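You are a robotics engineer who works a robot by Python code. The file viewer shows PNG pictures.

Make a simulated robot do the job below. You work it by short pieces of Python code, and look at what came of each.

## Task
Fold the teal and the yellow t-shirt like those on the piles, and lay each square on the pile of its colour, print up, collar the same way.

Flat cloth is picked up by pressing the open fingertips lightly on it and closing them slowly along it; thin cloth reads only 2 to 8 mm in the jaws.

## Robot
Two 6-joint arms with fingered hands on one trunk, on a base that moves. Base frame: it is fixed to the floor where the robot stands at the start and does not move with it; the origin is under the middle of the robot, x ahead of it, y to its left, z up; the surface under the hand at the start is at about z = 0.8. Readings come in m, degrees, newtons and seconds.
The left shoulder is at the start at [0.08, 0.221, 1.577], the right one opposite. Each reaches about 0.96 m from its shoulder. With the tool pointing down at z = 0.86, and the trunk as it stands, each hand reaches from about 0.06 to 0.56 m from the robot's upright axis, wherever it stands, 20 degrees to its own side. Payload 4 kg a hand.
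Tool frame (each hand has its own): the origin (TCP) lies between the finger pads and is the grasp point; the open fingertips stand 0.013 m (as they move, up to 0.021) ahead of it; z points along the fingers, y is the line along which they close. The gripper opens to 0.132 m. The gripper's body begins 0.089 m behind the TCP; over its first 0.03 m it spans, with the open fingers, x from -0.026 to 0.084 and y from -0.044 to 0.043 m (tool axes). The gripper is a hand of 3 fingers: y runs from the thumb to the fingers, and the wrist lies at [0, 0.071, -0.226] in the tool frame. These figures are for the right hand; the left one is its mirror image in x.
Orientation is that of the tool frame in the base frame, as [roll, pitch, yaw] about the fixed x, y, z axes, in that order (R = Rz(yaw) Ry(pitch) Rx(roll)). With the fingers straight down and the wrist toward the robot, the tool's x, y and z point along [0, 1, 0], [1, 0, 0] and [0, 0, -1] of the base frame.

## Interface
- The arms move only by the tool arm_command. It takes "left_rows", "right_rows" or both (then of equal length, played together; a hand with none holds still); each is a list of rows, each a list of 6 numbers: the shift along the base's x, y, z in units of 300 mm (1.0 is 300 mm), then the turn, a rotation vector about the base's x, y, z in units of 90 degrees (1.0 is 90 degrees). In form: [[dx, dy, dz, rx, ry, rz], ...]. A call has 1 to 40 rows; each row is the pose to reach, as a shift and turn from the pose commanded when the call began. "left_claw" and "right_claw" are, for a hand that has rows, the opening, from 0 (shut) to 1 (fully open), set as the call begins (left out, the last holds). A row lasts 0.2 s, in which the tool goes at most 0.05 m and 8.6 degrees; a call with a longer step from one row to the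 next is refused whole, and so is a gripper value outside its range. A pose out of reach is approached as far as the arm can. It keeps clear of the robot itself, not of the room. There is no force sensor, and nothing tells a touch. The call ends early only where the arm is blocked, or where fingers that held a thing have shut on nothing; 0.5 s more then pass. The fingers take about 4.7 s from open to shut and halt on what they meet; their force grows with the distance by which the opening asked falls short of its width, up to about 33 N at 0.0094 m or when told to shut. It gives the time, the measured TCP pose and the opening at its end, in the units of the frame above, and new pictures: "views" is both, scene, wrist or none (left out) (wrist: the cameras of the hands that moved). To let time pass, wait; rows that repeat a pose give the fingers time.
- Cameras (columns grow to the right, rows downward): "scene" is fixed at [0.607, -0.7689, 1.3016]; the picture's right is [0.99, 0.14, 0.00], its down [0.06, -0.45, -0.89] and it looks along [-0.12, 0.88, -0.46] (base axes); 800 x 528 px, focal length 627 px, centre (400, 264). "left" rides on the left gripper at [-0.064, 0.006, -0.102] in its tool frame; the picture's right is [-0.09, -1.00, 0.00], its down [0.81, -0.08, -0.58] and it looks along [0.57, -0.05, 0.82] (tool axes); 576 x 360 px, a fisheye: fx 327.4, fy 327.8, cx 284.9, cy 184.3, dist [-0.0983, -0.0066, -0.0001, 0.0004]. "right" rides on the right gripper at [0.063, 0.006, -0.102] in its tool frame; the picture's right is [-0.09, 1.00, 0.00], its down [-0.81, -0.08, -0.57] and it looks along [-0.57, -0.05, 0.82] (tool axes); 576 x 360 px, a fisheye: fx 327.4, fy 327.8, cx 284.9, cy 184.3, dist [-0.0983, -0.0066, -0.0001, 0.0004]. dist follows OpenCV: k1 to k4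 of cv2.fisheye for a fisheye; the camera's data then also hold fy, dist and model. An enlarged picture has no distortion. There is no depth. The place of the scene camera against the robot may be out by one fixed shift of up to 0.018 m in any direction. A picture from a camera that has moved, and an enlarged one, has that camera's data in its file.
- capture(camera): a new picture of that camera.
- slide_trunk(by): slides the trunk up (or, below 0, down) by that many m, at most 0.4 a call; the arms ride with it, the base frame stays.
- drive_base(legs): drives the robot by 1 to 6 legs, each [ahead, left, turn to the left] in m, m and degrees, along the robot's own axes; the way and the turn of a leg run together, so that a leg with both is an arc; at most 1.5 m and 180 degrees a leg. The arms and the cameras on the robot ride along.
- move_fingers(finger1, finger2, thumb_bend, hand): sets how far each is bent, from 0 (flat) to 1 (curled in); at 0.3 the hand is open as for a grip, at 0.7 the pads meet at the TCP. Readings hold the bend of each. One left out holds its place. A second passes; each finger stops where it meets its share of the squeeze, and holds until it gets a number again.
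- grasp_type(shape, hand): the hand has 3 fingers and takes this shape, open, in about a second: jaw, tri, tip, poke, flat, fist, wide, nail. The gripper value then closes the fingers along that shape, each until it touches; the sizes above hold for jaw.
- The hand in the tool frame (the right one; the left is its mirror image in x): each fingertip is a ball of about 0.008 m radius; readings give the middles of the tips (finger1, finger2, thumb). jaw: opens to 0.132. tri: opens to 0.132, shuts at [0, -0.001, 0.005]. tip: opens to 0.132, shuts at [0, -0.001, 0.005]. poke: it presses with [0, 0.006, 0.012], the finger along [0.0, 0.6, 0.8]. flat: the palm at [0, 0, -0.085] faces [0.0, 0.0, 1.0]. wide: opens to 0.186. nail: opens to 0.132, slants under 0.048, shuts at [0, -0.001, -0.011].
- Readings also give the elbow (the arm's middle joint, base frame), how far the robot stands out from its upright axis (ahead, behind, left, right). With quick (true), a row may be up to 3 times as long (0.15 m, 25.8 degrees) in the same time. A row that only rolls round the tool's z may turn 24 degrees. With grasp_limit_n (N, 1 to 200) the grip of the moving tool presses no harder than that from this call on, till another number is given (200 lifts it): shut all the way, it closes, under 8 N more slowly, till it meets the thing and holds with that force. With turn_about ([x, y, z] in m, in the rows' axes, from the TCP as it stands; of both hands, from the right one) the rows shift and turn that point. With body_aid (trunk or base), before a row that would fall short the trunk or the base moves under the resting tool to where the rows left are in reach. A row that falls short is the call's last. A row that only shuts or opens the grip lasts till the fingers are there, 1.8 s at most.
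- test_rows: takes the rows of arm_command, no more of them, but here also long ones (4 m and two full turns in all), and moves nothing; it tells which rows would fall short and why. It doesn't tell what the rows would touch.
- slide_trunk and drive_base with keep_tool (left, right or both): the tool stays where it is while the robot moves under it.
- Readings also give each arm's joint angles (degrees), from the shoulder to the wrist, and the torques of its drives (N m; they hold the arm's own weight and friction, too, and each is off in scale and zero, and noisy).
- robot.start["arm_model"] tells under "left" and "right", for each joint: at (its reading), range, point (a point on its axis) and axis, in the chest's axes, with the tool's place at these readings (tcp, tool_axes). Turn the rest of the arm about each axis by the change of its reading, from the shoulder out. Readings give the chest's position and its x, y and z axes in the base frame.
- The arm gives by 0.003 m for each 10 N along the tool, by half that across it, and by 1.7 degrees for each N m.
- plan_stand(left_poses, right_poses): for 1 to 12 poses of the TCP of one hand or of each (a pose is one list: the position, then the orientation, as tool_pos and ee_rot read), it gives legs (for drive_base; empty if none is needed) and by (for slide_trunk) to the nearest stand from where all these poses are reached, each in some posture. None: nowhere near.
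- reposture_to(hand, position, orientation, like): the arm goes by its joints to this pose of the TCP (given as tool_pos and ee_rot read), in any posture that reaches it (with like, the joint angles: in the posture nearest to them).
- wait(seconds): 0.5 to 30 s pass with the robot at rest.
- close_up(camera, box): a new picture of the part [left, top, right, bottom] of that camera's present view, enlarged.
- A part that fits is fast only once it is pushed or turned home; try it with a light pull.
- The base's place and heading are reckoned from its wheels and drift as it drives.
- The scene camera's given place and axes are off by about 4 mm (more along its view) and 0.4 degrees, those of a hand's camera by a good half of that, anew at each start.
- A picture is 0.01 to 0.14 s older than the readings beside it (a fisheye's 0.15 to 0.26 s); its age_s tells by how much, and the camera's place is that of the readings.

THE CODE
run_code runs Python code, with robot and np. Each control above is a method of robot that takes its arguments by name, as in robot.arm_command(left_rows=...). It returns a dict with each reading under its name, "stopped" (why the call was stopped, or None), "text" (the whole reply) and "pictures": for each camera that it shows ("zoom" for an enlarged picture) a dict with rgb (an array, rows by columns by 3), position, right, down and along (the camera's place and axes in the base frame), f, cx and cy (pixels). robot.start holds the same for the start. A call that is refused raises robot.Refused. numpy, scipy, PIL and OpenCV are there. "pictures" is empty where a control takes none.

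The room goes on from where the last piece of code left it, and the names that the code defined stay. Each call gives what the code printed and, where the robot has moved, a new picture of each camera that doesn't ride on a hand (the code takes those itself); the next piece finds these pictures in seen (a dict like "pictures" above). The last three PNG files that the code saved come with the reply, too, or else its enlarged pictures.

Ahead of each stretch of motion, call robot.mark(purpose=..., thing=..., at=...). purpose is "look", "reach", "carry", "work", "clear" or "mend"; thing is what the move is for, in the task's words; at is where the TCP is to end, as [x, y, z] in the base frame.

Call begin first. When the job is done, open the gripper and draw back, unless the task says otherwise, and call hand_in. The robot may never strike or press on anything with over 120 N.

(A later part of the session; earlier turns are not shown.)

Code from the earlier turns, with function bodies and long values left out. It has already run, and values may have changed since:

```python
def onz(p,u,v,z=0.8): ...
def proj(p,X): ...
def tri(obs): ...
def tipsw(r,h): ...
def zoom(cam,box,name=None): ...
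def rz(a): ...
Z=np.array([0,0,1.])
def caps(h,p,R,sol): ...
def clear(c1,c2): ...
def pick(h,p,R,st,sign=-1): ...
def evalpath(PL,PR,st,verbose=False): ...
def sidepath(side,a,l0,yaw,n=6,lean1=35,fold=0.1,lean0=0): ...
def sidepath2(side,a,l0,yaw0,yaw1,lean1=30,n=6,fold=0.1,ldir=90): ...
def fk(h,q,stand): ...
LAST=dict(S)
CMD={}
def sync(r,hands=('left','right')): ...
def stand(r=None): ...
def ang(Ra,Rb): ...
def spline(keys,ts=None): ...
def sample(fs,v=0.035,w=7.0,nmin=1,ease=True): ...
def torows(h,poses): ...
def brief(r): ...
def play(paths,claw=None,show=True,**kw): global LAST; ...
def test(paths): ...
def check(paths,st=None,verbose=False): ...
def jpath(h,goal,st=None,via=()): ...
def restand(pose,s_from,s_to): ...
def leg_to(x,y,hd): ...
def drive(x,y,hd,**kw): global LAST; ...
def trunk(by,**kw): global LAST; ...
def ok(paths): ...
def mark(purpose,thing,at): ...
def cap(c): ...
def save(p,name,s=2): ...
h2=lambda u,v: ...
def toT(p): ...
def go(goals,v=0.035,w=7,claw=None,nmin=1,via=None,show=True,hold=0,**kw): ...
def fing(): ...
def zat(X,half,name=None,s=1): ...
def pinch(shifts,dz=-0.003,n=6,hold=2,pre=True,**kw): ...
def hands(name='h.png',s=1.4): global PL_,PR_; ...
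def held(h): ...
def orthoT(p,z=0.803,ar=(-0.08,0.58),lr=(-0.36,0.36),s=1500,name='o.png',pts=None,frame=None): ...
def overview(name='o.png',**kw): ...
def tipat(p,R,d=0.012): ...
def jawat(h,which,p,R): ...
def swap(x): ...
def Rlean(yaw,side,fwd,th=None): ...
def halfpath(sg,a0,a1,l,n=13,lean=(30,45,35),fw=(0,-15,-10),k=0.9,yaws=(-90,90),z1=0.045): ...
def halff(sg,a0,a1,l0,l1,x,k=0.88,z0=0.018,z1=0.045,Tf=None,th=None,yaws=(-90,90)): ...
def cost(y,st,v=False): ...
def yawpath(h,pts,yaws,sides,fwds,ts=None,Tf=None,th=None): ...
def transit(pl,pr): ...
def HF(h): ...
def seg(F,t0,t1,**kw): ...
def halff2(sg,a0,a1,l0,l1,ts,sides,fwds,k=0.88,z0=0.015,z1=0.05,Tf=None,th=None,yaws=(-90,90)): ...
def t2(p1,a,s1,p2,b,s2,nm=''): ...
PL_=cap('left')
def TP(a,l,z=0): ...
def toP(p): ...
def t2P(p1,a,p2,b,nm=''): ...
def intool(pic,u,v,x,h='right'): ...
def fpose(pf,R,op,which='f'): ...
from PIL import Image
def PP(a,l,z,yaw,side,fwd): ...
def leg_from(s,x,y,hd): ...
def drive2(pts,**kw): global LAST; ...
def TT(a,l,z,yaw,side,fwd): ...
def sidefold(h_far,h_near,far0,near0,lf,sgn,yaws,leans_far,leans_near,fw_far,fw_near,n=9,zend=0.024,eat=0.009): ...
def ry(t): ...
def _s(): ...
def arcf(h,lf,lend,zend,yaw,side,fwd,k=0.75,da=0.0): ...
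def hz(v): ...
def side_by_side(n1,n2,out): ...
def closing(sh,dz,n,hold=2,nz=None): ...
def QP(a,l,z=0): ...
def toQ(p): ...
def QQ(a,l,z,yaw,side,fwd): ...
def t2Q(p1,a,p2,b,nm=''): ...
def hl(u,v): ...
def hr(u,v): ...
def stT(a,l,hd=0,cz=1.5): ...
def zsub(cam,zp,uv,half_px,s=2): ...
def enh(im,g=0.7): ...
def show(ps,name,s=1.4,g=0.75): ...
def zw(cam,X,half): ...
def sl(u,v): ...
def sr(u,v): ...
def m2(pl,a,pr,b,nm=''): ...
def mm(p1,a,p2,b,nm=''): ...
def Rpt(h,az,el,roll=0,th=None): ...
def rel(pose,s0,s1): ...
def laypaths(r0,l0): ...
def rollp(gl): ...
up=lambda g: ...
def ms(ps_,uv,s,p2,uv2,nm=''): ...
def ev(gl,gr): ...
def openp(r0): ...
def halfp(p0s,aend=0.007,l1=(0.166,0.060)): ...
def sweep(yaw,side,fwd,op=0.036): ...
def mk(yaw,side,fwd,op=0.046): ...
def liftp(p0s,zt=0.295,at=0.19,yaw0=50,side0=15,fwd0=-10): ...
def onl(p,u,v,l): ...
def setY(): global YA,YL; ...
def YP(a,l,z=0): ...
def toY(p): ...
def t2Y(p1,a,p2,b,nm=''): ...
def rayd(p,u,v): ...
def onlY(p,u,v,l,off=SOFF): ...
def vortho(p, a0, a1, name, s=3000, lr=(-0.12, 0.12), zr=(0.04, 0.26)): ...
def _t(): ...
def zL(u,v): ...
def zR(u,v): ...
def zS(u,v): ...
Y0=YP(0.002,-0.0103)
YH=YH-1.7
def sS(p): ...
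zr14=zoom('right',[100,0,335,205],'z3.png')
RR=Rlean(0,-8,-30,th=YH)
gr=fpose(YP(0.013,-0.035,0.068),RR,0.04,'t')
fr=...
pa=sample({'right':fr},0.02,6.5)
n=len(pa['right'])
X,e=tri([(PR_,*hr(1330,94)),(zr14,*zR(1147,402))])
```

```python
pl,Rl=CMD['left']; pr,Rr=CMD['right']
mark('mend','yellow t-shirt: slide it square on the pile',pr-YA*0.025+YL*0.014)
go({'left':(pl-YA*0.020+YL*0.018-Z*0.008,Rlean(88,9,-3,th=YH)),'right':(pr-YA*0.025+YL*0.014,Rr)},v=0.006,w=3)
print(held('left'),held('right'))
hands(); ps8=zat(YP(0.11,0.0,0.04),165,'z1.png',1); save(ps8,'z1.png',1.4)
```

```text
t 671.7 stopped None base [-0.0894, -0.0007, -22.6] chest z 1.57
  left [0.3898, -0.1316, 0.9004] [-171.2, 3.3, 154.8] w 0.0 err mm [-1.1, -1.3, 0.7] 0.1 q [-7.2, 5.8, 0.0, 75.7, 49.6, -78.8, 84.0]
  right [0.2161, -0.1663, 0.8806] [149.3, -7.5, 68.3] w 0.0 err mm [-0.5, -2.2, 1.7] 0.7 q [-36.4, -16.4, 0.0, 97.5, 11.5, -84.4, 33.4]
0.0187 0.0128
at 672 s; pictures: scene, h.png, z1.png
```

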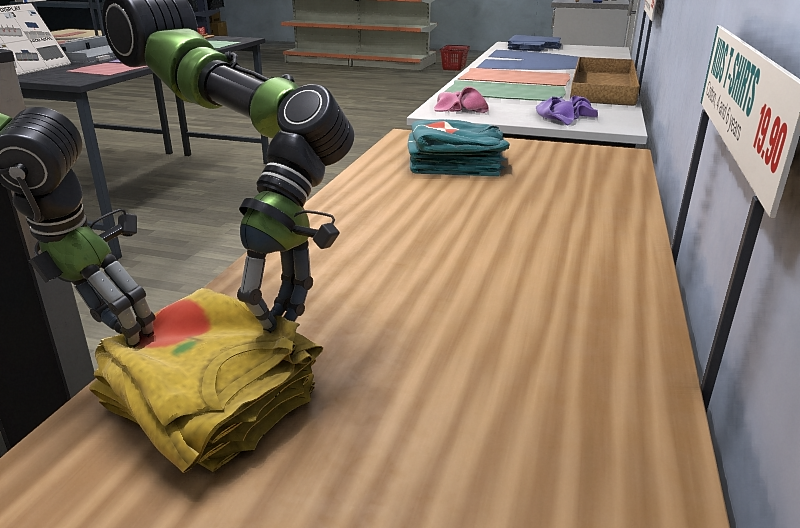

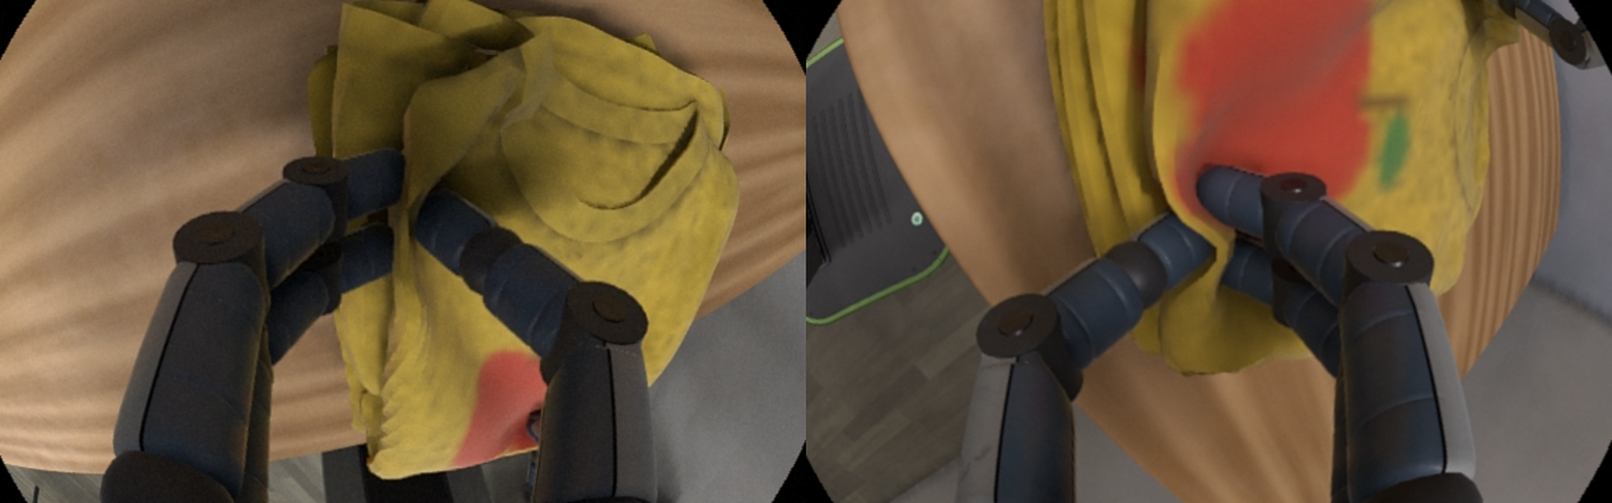

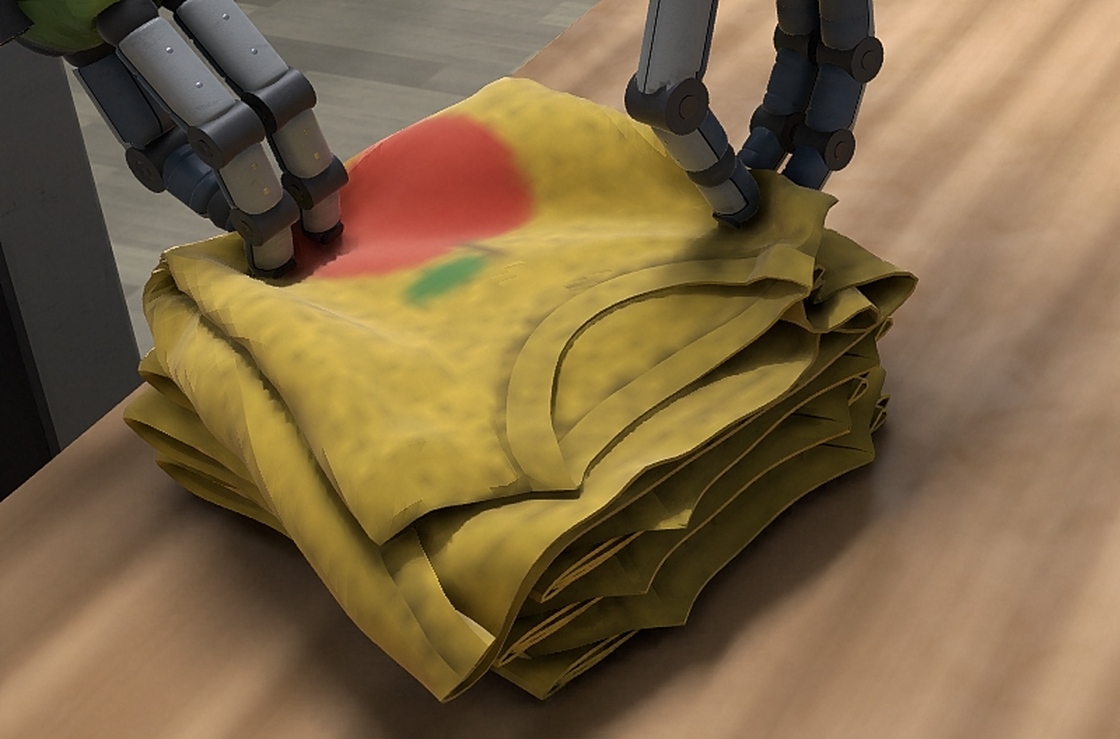

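```python
psS=sS(ps8)
def s14(u,v): return (u/1.4,v/1.4)
for nm,s_,l_ in (('L hem',(916,278),(342,3)),('R neck',(578,488),(697,101)),('R shoulder',(380,543),(738,190)),('L neck',(810,294),(553,30)),('L shoulder',(836,198),(411,92)),('fold L',(510,80),(378,470)),('pile neck R',(686,525),(650,35))):
    X,e=tri([(psS,*s14(*s_)),(PL_,*hl(*l_))]); print(nm,np.round(toY(X),3),e)
for z in (0.82,0.83,0.84): print('R hem',np.round(toY(onz(psS,*s14(446,700),z)),3))
for nm,uv,z in (('pile sh R top',(540,598),0.846),('pile sh R bottom',(543,697),0.803),('fold R',(163,255),0.89),('pile fold R',(138,368),0.852)):
    print(nm,np.round(toY(onz(psS,*s14(*uv),z)),3))
pile=[YP(a,l,0.08) for a,l in ((0,0.086),(0,-0.086),(0.192,0.088),(0.192,-0.088),(0.224,0.05),(0.224,-0.05))]
orthoT(PL_,z=0.872,ar=(-0.04,0.26),lr=(-0.16,0.14),s=2000,name='o1.png',frame=(Y0,YA,YL),pts=pile)
orthoT(PR_,z=0.872,ar=(-0.04,0.26),lr=(-0.16,0.14),s=2000,name='o2.png',frame=(Y0,YA,YL),pts=pile)
orthoT(psS,z=0.872,ar=(-0.04,0.26),lr=(-0.16,0.14),s=2000,name='o3.png',frame=(Y0,YA,YL),pts=pile)
side_by_side('o1.png','o2.png','oo.png'); side_by_side('oo.png','o3.png','ooo.png')
ps9=zat(YP(0.15,-0.09,0.045),75,'z1.png',1.3)
Image.open('ooo.png').save('oo2.png'); Image.open('z1.png').save('z12.png')
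```

```text
L hem [0.217 0.09  0.068] [0.002 0.002]
R neck [ 0.2   -0.06   0.068] [0.004 0.004]
R shoulder [ 0.164 -0.11   0.069] [0.0005 0.0005]
L neck [0.215 0.035 0.093] [0.0017 0.0017]
L shoulder [0.195 0.075 0.103] [0.0021 0.0021]
fold L [0.024 0.078 0.096] [0.0038 0.0038]
pile neck R [ 0.224 -0.04   0.05 ] [0.0031 0.0031]
R hem [ 0.186 -0.115  0.02 ]
R hem [ 0.195 -0.121  0.03 ]
R hem [ 0.204 -0.127  0.04 ]
pile sh R top [ 0.201 -0.086  0.046]
pile sh R bottom [ 0.196 -0.087  0.003]
fold R [ 0.001 -0.064  0.09 ]
pile fold R [-0.001 -0.082  0.052]
at 672 s; pictures: z1.png, oo2.png, z12.png
```

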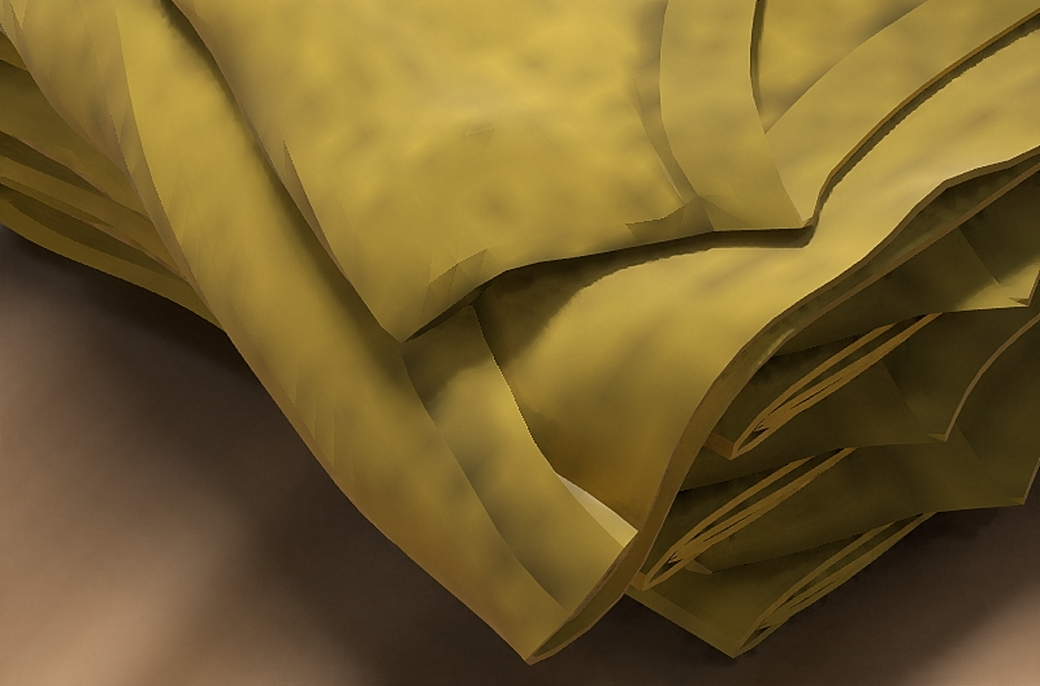

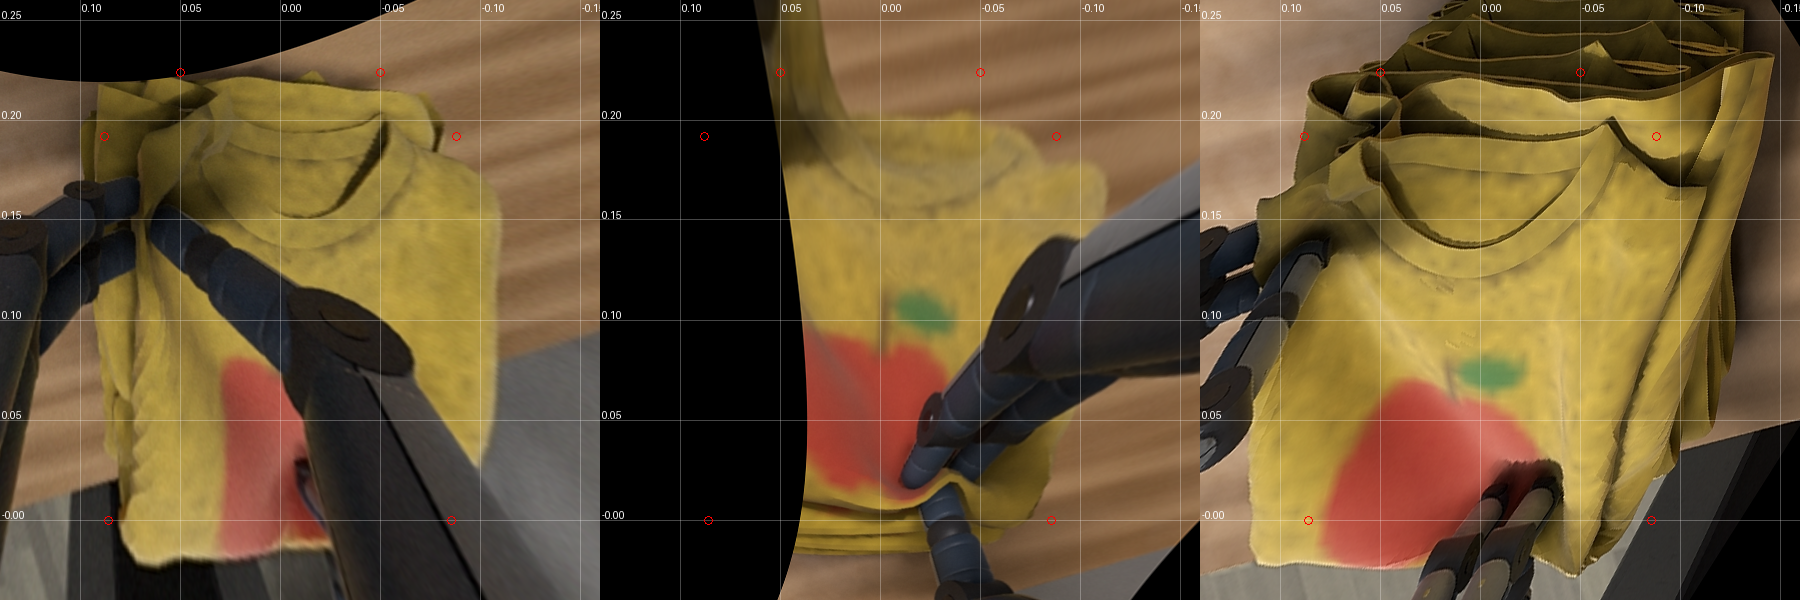

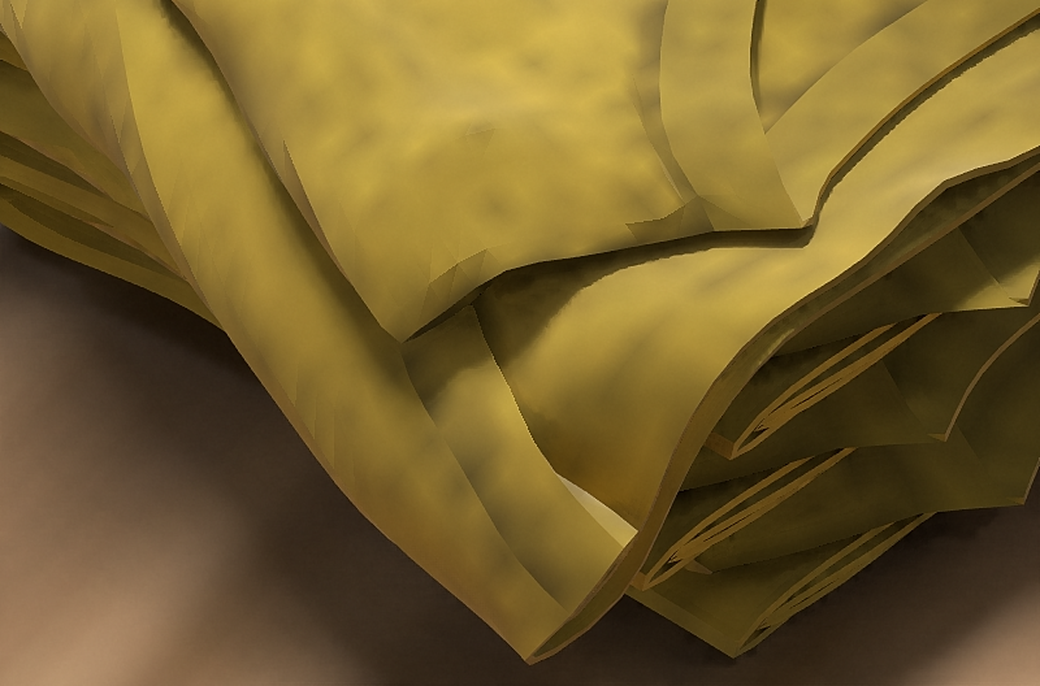

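```python
RR=Rlean(-85,-8,-8,th=YH)
hov=(YP(0.197,-0.128,0.105),RR)
def _t():
    p,R=CMD['right']
    rows=[(p-YA*0.002*i+Z*0.001*i,R) for i in range(0,5)]
    p1=rows[-1][0]
    f=yawpath('right',[p1,p1-YA*0.008+Z*0.025,YP(0.06,-0.085,0.15),YP(0.15,-0.125,0.145),hov[0]],[0,-3,-32,-70,-85],[-8,-9,-14,-12,-8],[-30,-30,-24,-13,-8],ts=[0,0.12,0.42,0.78,1],th=YH)
    return {'right':rows+sample({'right':f},0.024,7)['right']}
pa=_t(); n=len(pa['right']); print(n,evalpath([CMD['left']]*n,pa['right'],stand()))
print([np.array(evalpath([CMD['left']],[(YP(*q),Rlean(-85,sd,-8,th=YH))],stand())).tolist() for q,sd in (((0.197,-0.125,0.045),-8),((0.212,-0.06,0.085),-15),((0.212,-0.04,0.085),-20))])
assert ok(pa)
mark('mend','yellow t-shirt: the drooping right hem corner',YP(0.197,-0.12,0.045))
play(pa,claw={'right':0.03})
hands(); ps8=zat(YP(0.11,0.0,0.04),165,'z1.png',1); save(ps8,'z1.png',1.4)
```

```text
21 (np.float64(28.6), np.float64(0.109), np.float64(7.4))
[[28.6, 0.137, 0.0], [28.6, 0.078, 0.0], [28.6, 0.06, 0.0]]
t 677.8 stopped None base [-0.0894, -0.0007, -22.6] chest z 1.57
  left [0.3894, -0.1311, 0.8999] [-171.3, 3.3, 154.8] w 0.0 err mm [-1.5, -0.8, 0.2] 0.2 q [-7.2, 5.6, 0.0, 76.0, 49.5, -78.8, 84.0]
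  right [0.3424, -0.3355, 0.9053] [-172.8, -8.3, -19.3] w 0.0304 err mm [-2.0, -1.2, 0.3] 0.5 q [2.9, 7.6, 0.0, 74.5, 48.1, -83.6, 73.8]
at 678 s; pictures: scene, h.png, z1.png
```

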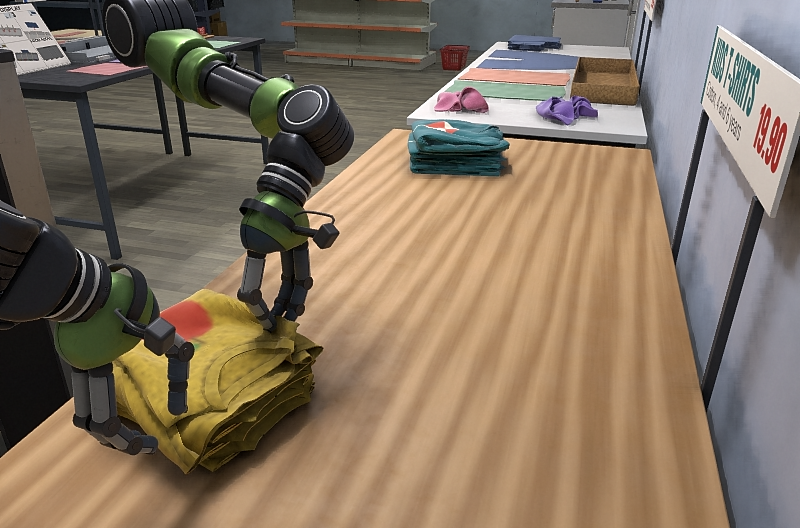

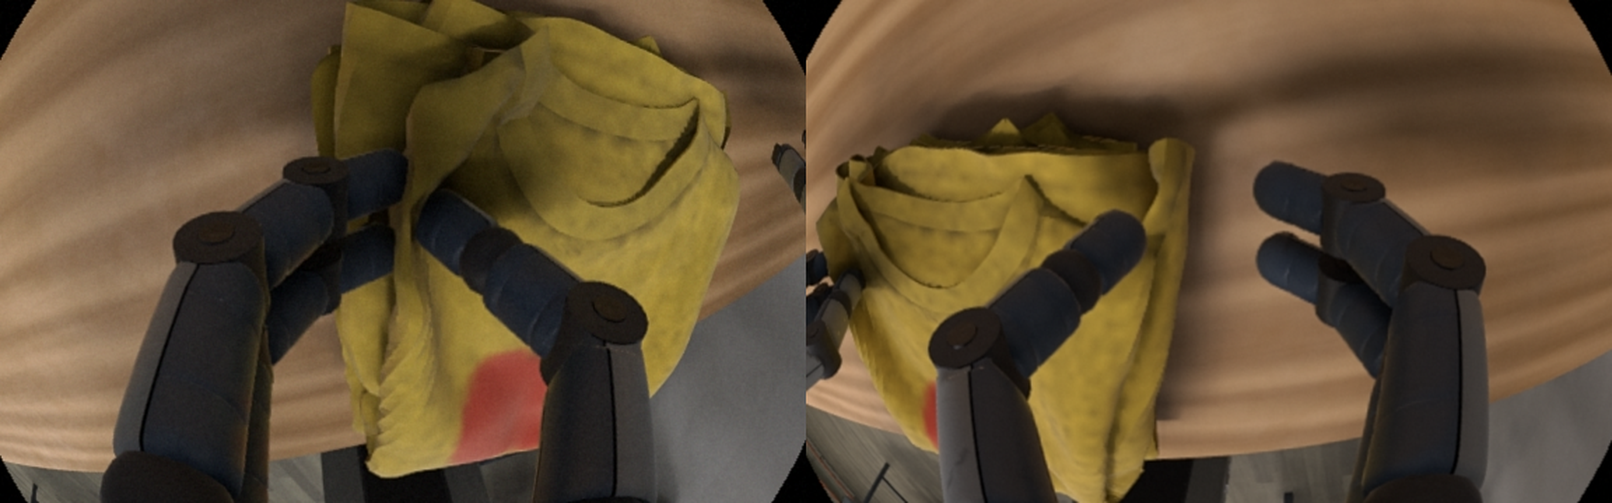

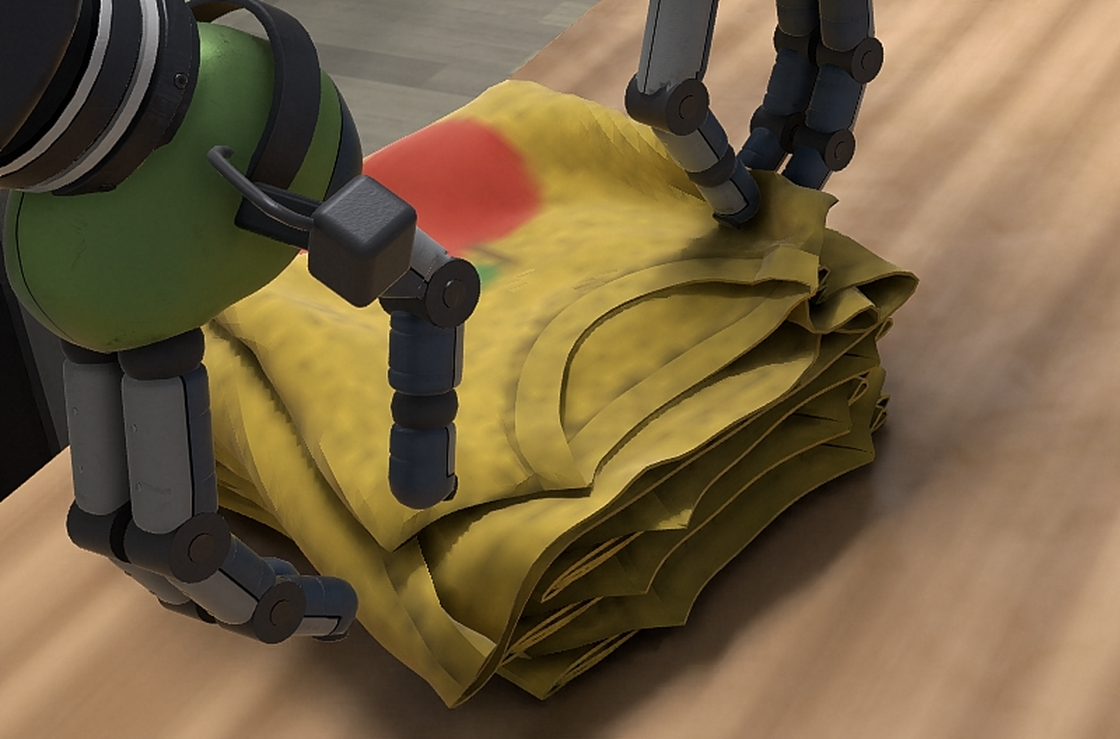

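```python
zr16=zoom('right',[190,70,320,200],'z3.png'); save(zr16,'z3.png',1.3)
ps9=zat(YP(0.175,-0.1,0.045),55,'z1.png',1.3)
side_by_side('z3.png','z1.png','zz.png')
psS=sS(ps8)
X,e=tri([(psS,*s14(452,706)),(PR_,*hr(1194,149))]); print('fold tip',np.round(toY(X),4),e)
X,e=tri([(psS,*s14(494,644)),(PR_,*hr(1150,143))]); print('seam corner',np.round(toY(X),4),e)
X,e=tri([(psS,*s14(590,492)),(PR_,*hr(1029,176))]); print('R neck',np.round(toY(X),4),e)
X,e=tri([(psS,*s14(686,525)),(PR_,*hr(1006,118))]); print('pile neck top',np.round(toY(X),4),e)
print([np.round(toY(x),4).tolist() for x in tipsw(LAST,'right')],[np.round(proj(psS,x)*1.4,0).tolist() for x in tipsw(LAST,'right')])
```

```text
fold tip [ 0.1969 -0.1167  0.0263] [0.0029 0.0029]
seam corner [ 0.2036 -0.1026  0.0439] [0.0032 0.0032]
R neck [ 0.1985 -0.0575  0.0671] [0.0006 0.0006]
pile neck top [ 0.2196 -0.0386  0.0499] [0.0011 0.0011]
[[0.2105, -0.151, 0.0993], [0.1861, -0.1527, 0.0964], [0.1937, -0.1066, 0.1044]] [[359.0, 606.0], [297.0, 585.0], [441.0, 480.0]]
at 678 s; pictures: z3.png, z1.png, zz.png
```

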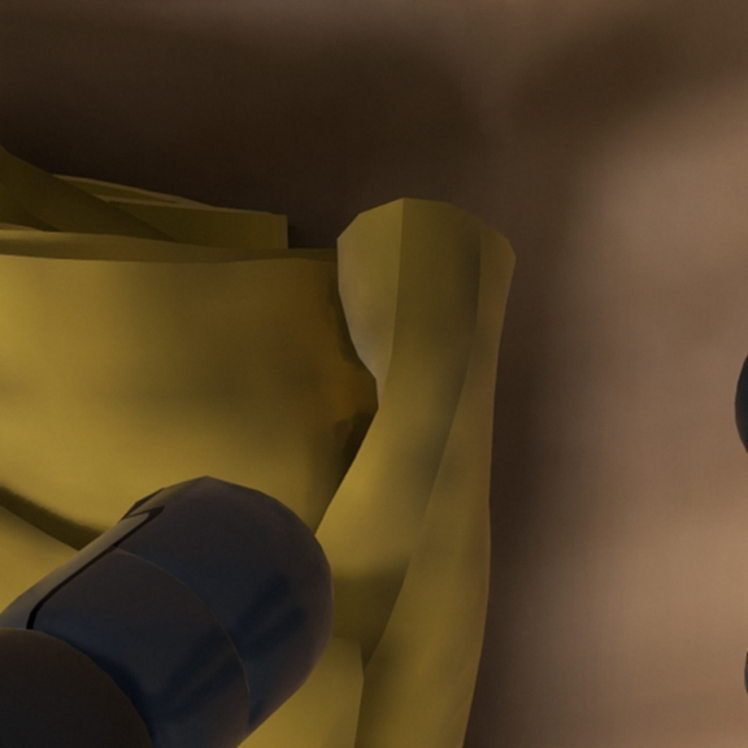

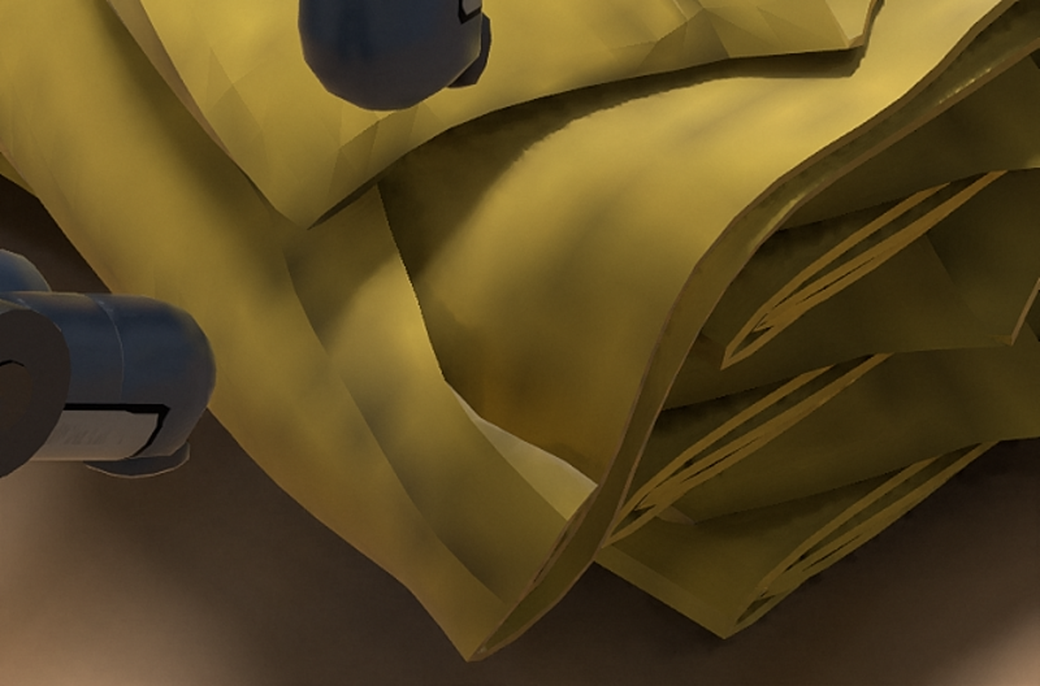

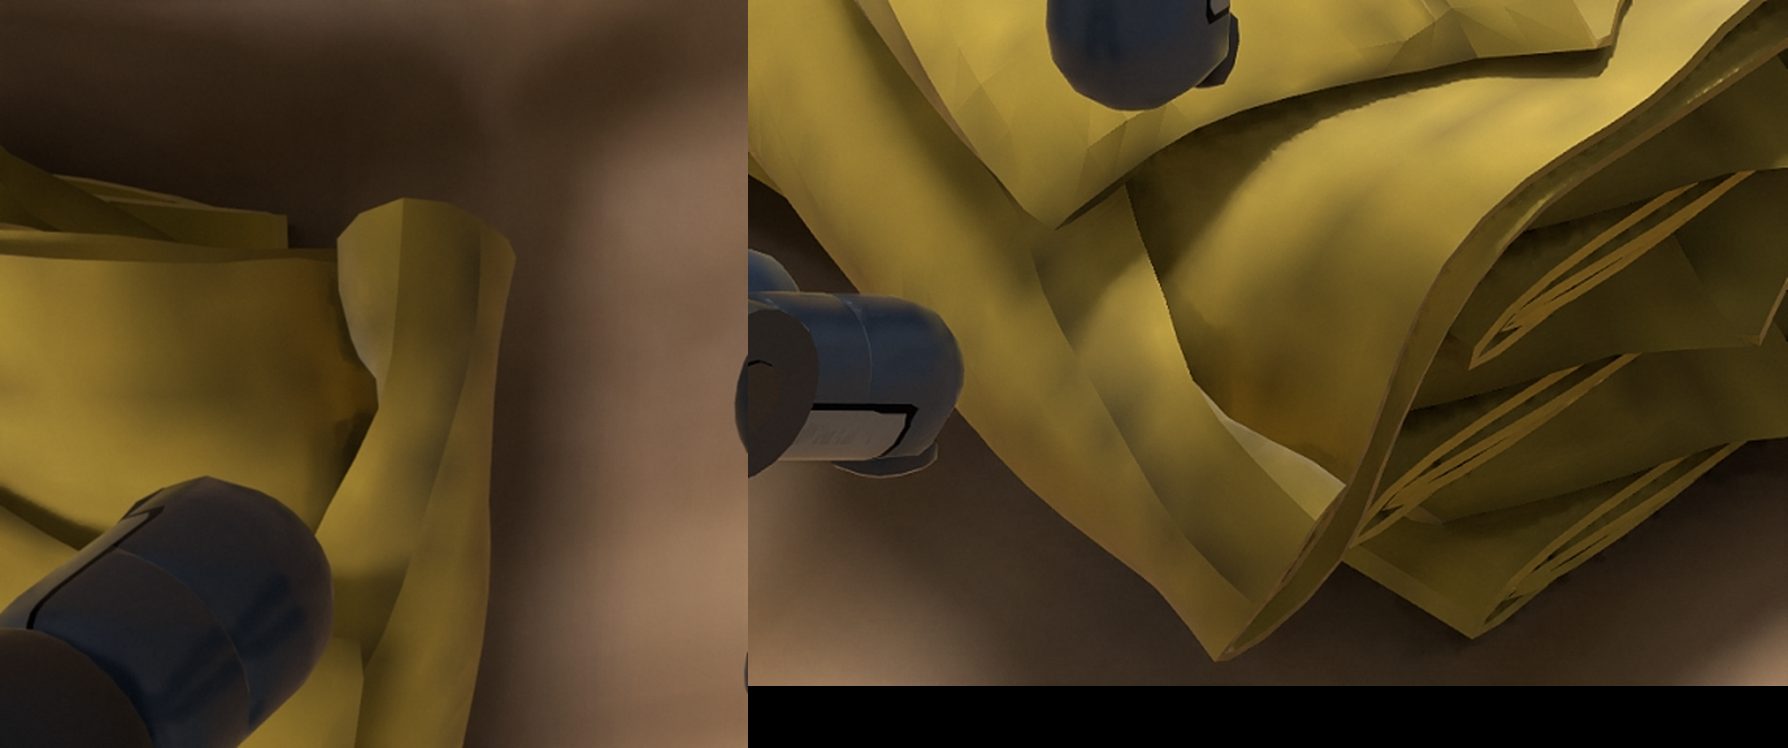

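```python
p9=sS(ps9)
def d13(u,v): return (u/1.3,v/1.3)
G={}
for nm,s_,r_ in (('seam corner',(597,488),(338,238)),('kink',(445,380),(378,400)),('seam upper',(392,235),(318,535)),('hem ridge',(562,520),(405,198)),('hem 2',(500,608),(480,222)),('fold tip',(470,660),(515,252)),('shoulder corner',(305,228),(362,640)),('fold a',(280,480),(490,510))):
    X,e=tri([(p9,*d13(*s_)),(zr16,*d13(*r_))]); G[nm]=toY(X); print(nm,np.round(toY(X),4),e)
# finger joints as seen: thumb DIP/PIP in the tool frame from the two cameras
psS=sS(ps8); p,R=CMD['right']
for nm,s_,r_ in (('thumb tip',(420,478),(1117,238)),('thumb DIP',(423,408),(1070,278)),('thumb PIP side',(456,293),(958,335)),('f1 tip',(328,606),(1283,190)),('f1 DIP side',(280,612),(1352,187)),('f1 PIP side',(203,548),(1445,257))):
    X,e=tri([(psS,*s14(*s_)),(PR_,*hr(*r_))]); print(nm,np.round(R.T@(X-p),4),np.round(toY(X),4),e)
```

```text
seam corner [ 0.2005 -0.1007  0.0396] [0.0025 0.0025]
kink [ 0.1881 -0.1079  0.0547] [0.0027 0.0027]
seam upper [ 0.1795 -0.1049  0.0689] [0.0027 0.0027]
hem ridge [ 0.2058 -0.1092  0.0447] [0.0027 0.0027]
hem 2 [ 0.2009 -0.115   0.0341] [0.0031 0.0031]
fold tip [ 0.1956 -0.1168  0.0248] [0.0027 0.0027]
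shoulder corner [ 0.1667 -0.1071  0.065 ] [0.0023 0.0023]
fold a [ 0.1686 -0.1162  0.0367] [0.0037 0.0037]
thumb tip [-0.0034 -0.02    0.0004] [ 0.1918 -0.1085  0.1067] [0.003 0.003]
thumb DIP [ 0.001  -0.0273 -0.0215] [ 0.1924 -0.1039  0.1296] [0.0026 0.0026]
thumb PIP side [ 0.0195 -0.0367 -0.0579] [ 0.2047 -0.0983  0.1694] [0.0001 0.0001]
f1 tip [0.003  0.0255 0.0058] [ 0.2032 -0.1521  0.0965] [0.0031 0.0031]
f1 DIP side [ 0.0097  0.0408 -0.0089] [ 0.2092 -0.1688  0.1101] [0.0037 0.0037]
f1 PIP side [ 0.0102  0.0512 -0.0412] [ 0.2063 -0.1835  0.1404] [0.0037 0.0037]
at 678 s; pictures: none, as the robot has not moved
```

```python
RR=Rlean(-88,-22,-4,th=YH)
g=[fpose(YP(*q),RR,0.03,'t') for q in ((0.191,-0.098,0.078),(0.190,-0.099,0.060),(0.189,-0.1025,0.047))]
print([np.round(toY(g[-1][0]+RR@x),3).tolist() for x in ([-0.012,0.023,0.005],[0.012,0.023,0.005],[0,-0.024,0.004])])
pa=sample({'right':spline([CMD['right']]+g,[0,0.5,0.78,1])},0.009,5); n=len(pa['right']); print(n,evalpath([CMD['left']]*n,pa['right'],stand())); assert ok(pa)
play(pa)
print([np.round(toY(x),4).tolist() for x in tipsw(LAST,'right')])
hands(); ps9=zat(YP(0.17,-0.09,0.05),85,'z1.png',1.3); zr17=zoom('right',[170,70,370,230],'z3.png')
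```

```text
[[0.179, -0.146, 0.028], [0.203, -0.145, 0.03], [0.189, -0.102, 0.047]]
9 (np.float64(28.6), np.float64(0.134), np.float64(5.3))
t 680.8 stopped None base [-0.0894, -0.0007, -22.6] chest z 1.57
  left [0.3896, -0.1313, 0.8998] [-171.3, 3.3, 154.8] w 0.0 err mm [-1.3, -1.0, 0.1] 0.2 q [-7.2, 5.6, 0.0, 76.0, 49.5, -78.8, 84.0]
  right [0.3366, -0.3311, 0.8422] [-158.1, -4.6, -22.3] w 0.0304 err mm [-2.0, -1.2, 0.4] 0.1 q [9.2, 17.4, 0.0, 43.9, 62.1, -82.3, 56.2]
[[0.2022, -0.1473, 0.03], [0.1777, -0.1479, 0.0287], [0.1873, -0.1053, 0.0472]]
at 681 s; pictures: scene, h.png, z1.png, z3.png
```

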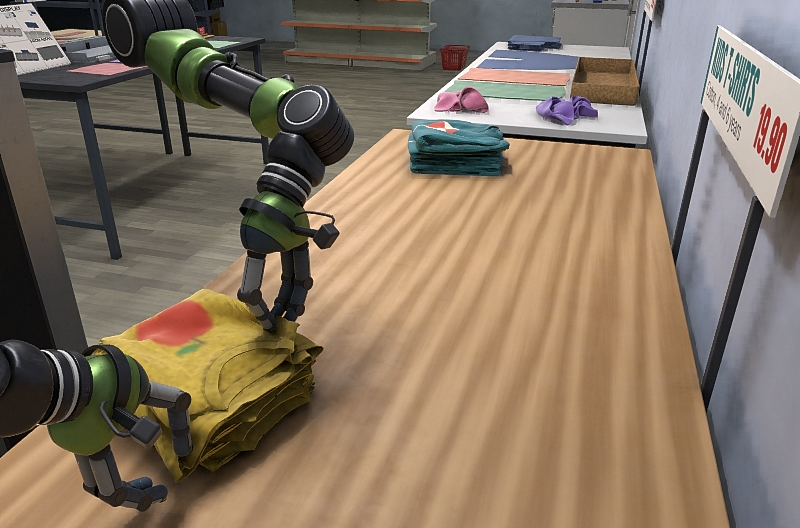

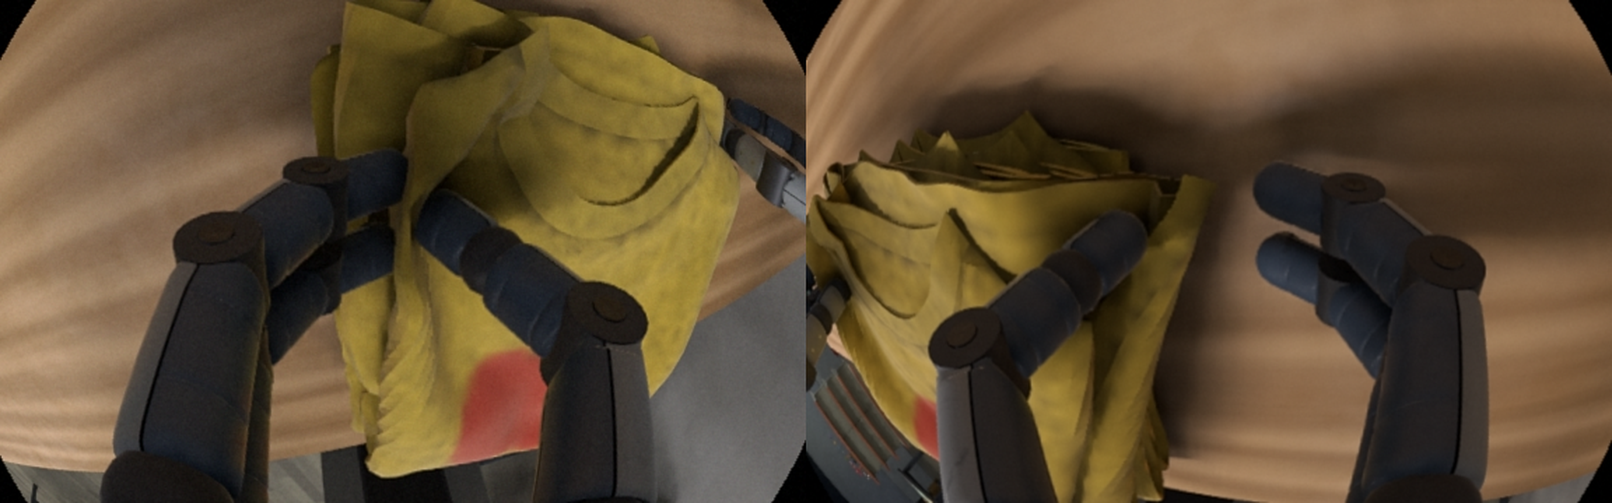

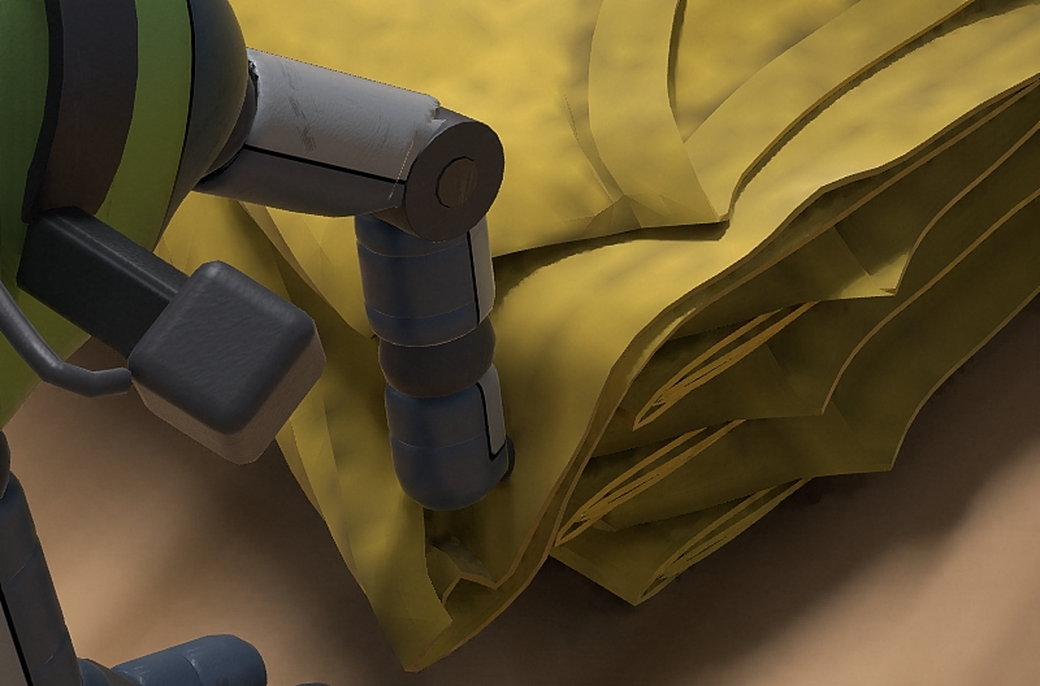

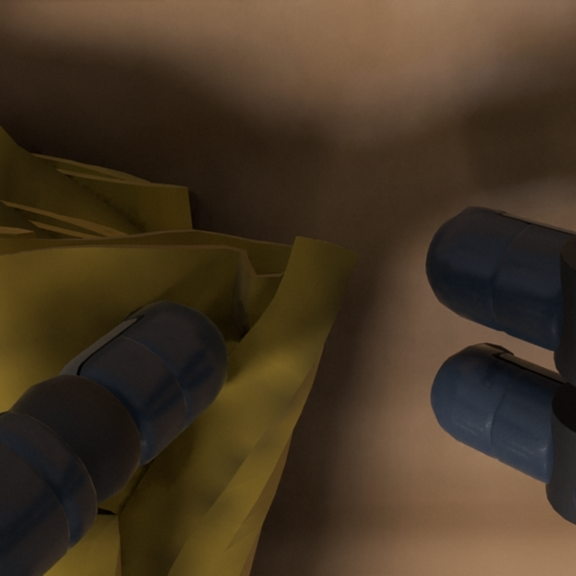

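```python
hands(); ps9=zat(YP(0.185,-0.105,0.035),60,'z1.png',1.3); zr17=zoom('right',[170,70,370,230],'z3.png')
p9=sS(ps9)
print(held('left'),[np.round(toY(x),4).tolist() for x in tipsw(LAST,'right')])
print('predicted tips',[np.round(proj(p9,x)*1.3,0).tolist() for x in tipsw(LAST,'right')],[np.round(proj(zr17,x),0).tolist() for x in tipsw(LAST,'right')])
Image.fromarray(np.clip((zr17['rgb']/255.0)**0.65*255,0,255).astype(np.uint8)).resize((749,749),Image.LANCZOS).save('z3.png')
side_by_side('z3.png','z1.png','zz.png')
```

```text
0.0187 [[0.2022, -0.1473, 0.03], [0.1777, -0.1479, 0.0287], [0.1873, -0.1053, 0.0472]]
predicted tips [[291.0, 668.0], [147.0, 595.0], [461.0, 286.0]] [[494.0, 234.0], [491.0, 384.0], [179.0, 345.0]]
at 681 s; pictures: z1.png, z3.png, zz.png
```

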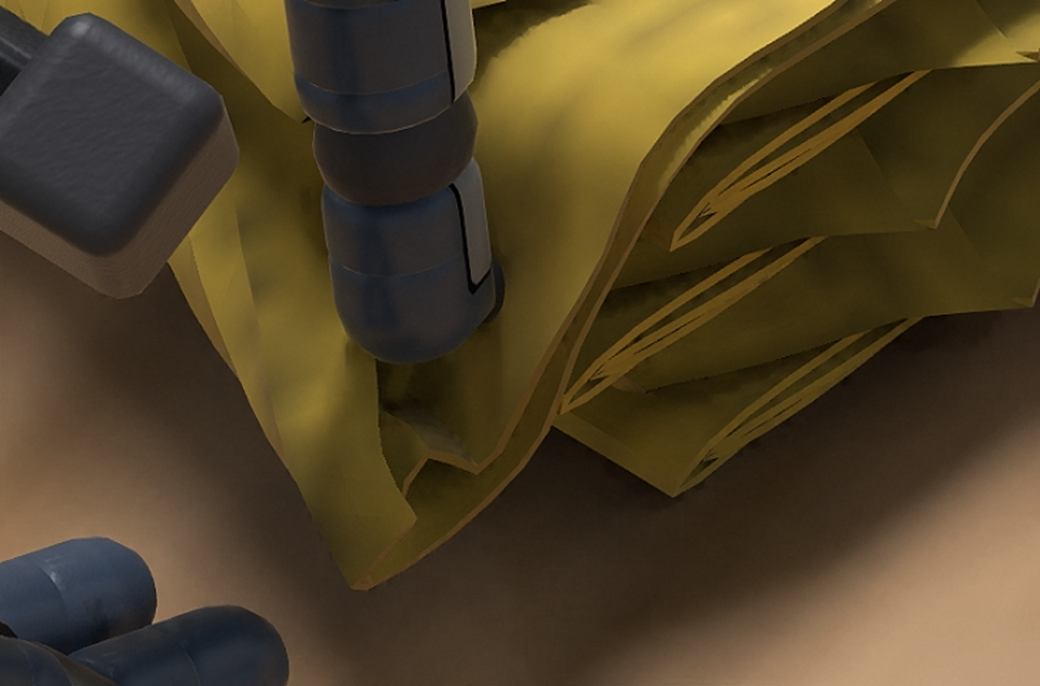

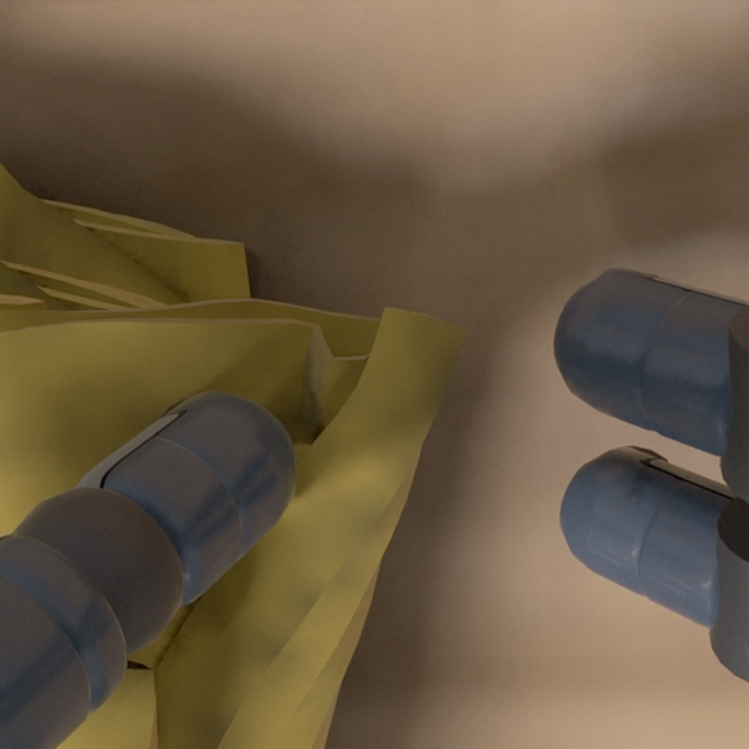

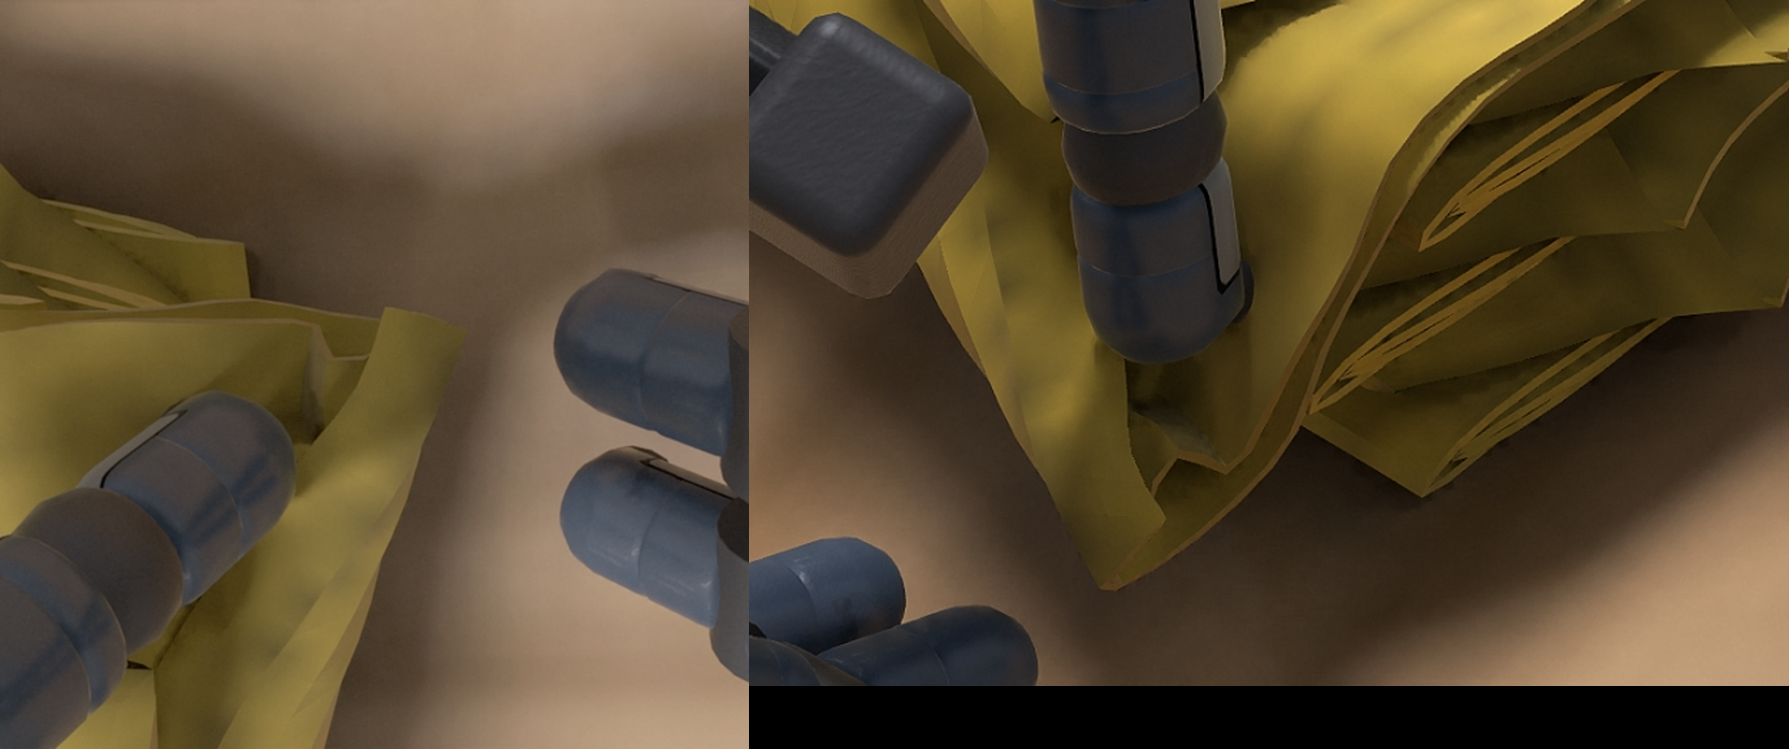

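```python
def _t():
    rows=[]
    for i in range(1,10):
        op=max(0.03-0.0056*i,0.0); w=min(i/5,1)
        rows.append(fpose(YP(0.189+0.001*w,-0.1025-0.002*w,0.047-0.0085*w),RR,op,'t'))
    return {'right':rows}
pa=_t(); assert ok(pa)
play(pa,claw={'right':0})
print(held('right'),[np.round(toY(x),4).tolist() for x in tipsw(LAST,'right')])
hands(); ps9=zat(YP(0.17,-0.09,0.045),85,'z1.png',1.3); zr17=zoom('right',[170,70,370,230],'z3.png')
Image.fromarray(np.clip((zr17['rgb']/255.0)**0.65*255,0,255).astype(np.uint8)).resize((749,749),Image.LANCZOS).save('z3.png')
```

```text
t 683.2 stopped None base [-0.0894, -0.0007, -22.6] chest z 1.57
  left [0.3896, -0.1313, 0.8998] [-171.3, 3.3, 154.8] w 0.0 err mm [-1.3, -1.0, 0.1] 0.2 q [-7.2, 5.6, 0.0, 76.0, 49.5, -78.8, 84.0]
  right [0.3418, -0.3207, 0.8391] [-158.1, -4.6, -22.3] w 0.0 err mm [-1.8, -1.6, 0.2] 0.1 q [7.6, 17.8, 0.0, 42.7, 62.9, -80.7, 56.0]
-0.0175 [[0.201, -0.1094, 0.0443], [0.1774, -0.1093, 0.0408], [0.1892, -0.1264, 0.038]]
at 684 s; pictures: scene, h.png, z1.png, z3.png
```

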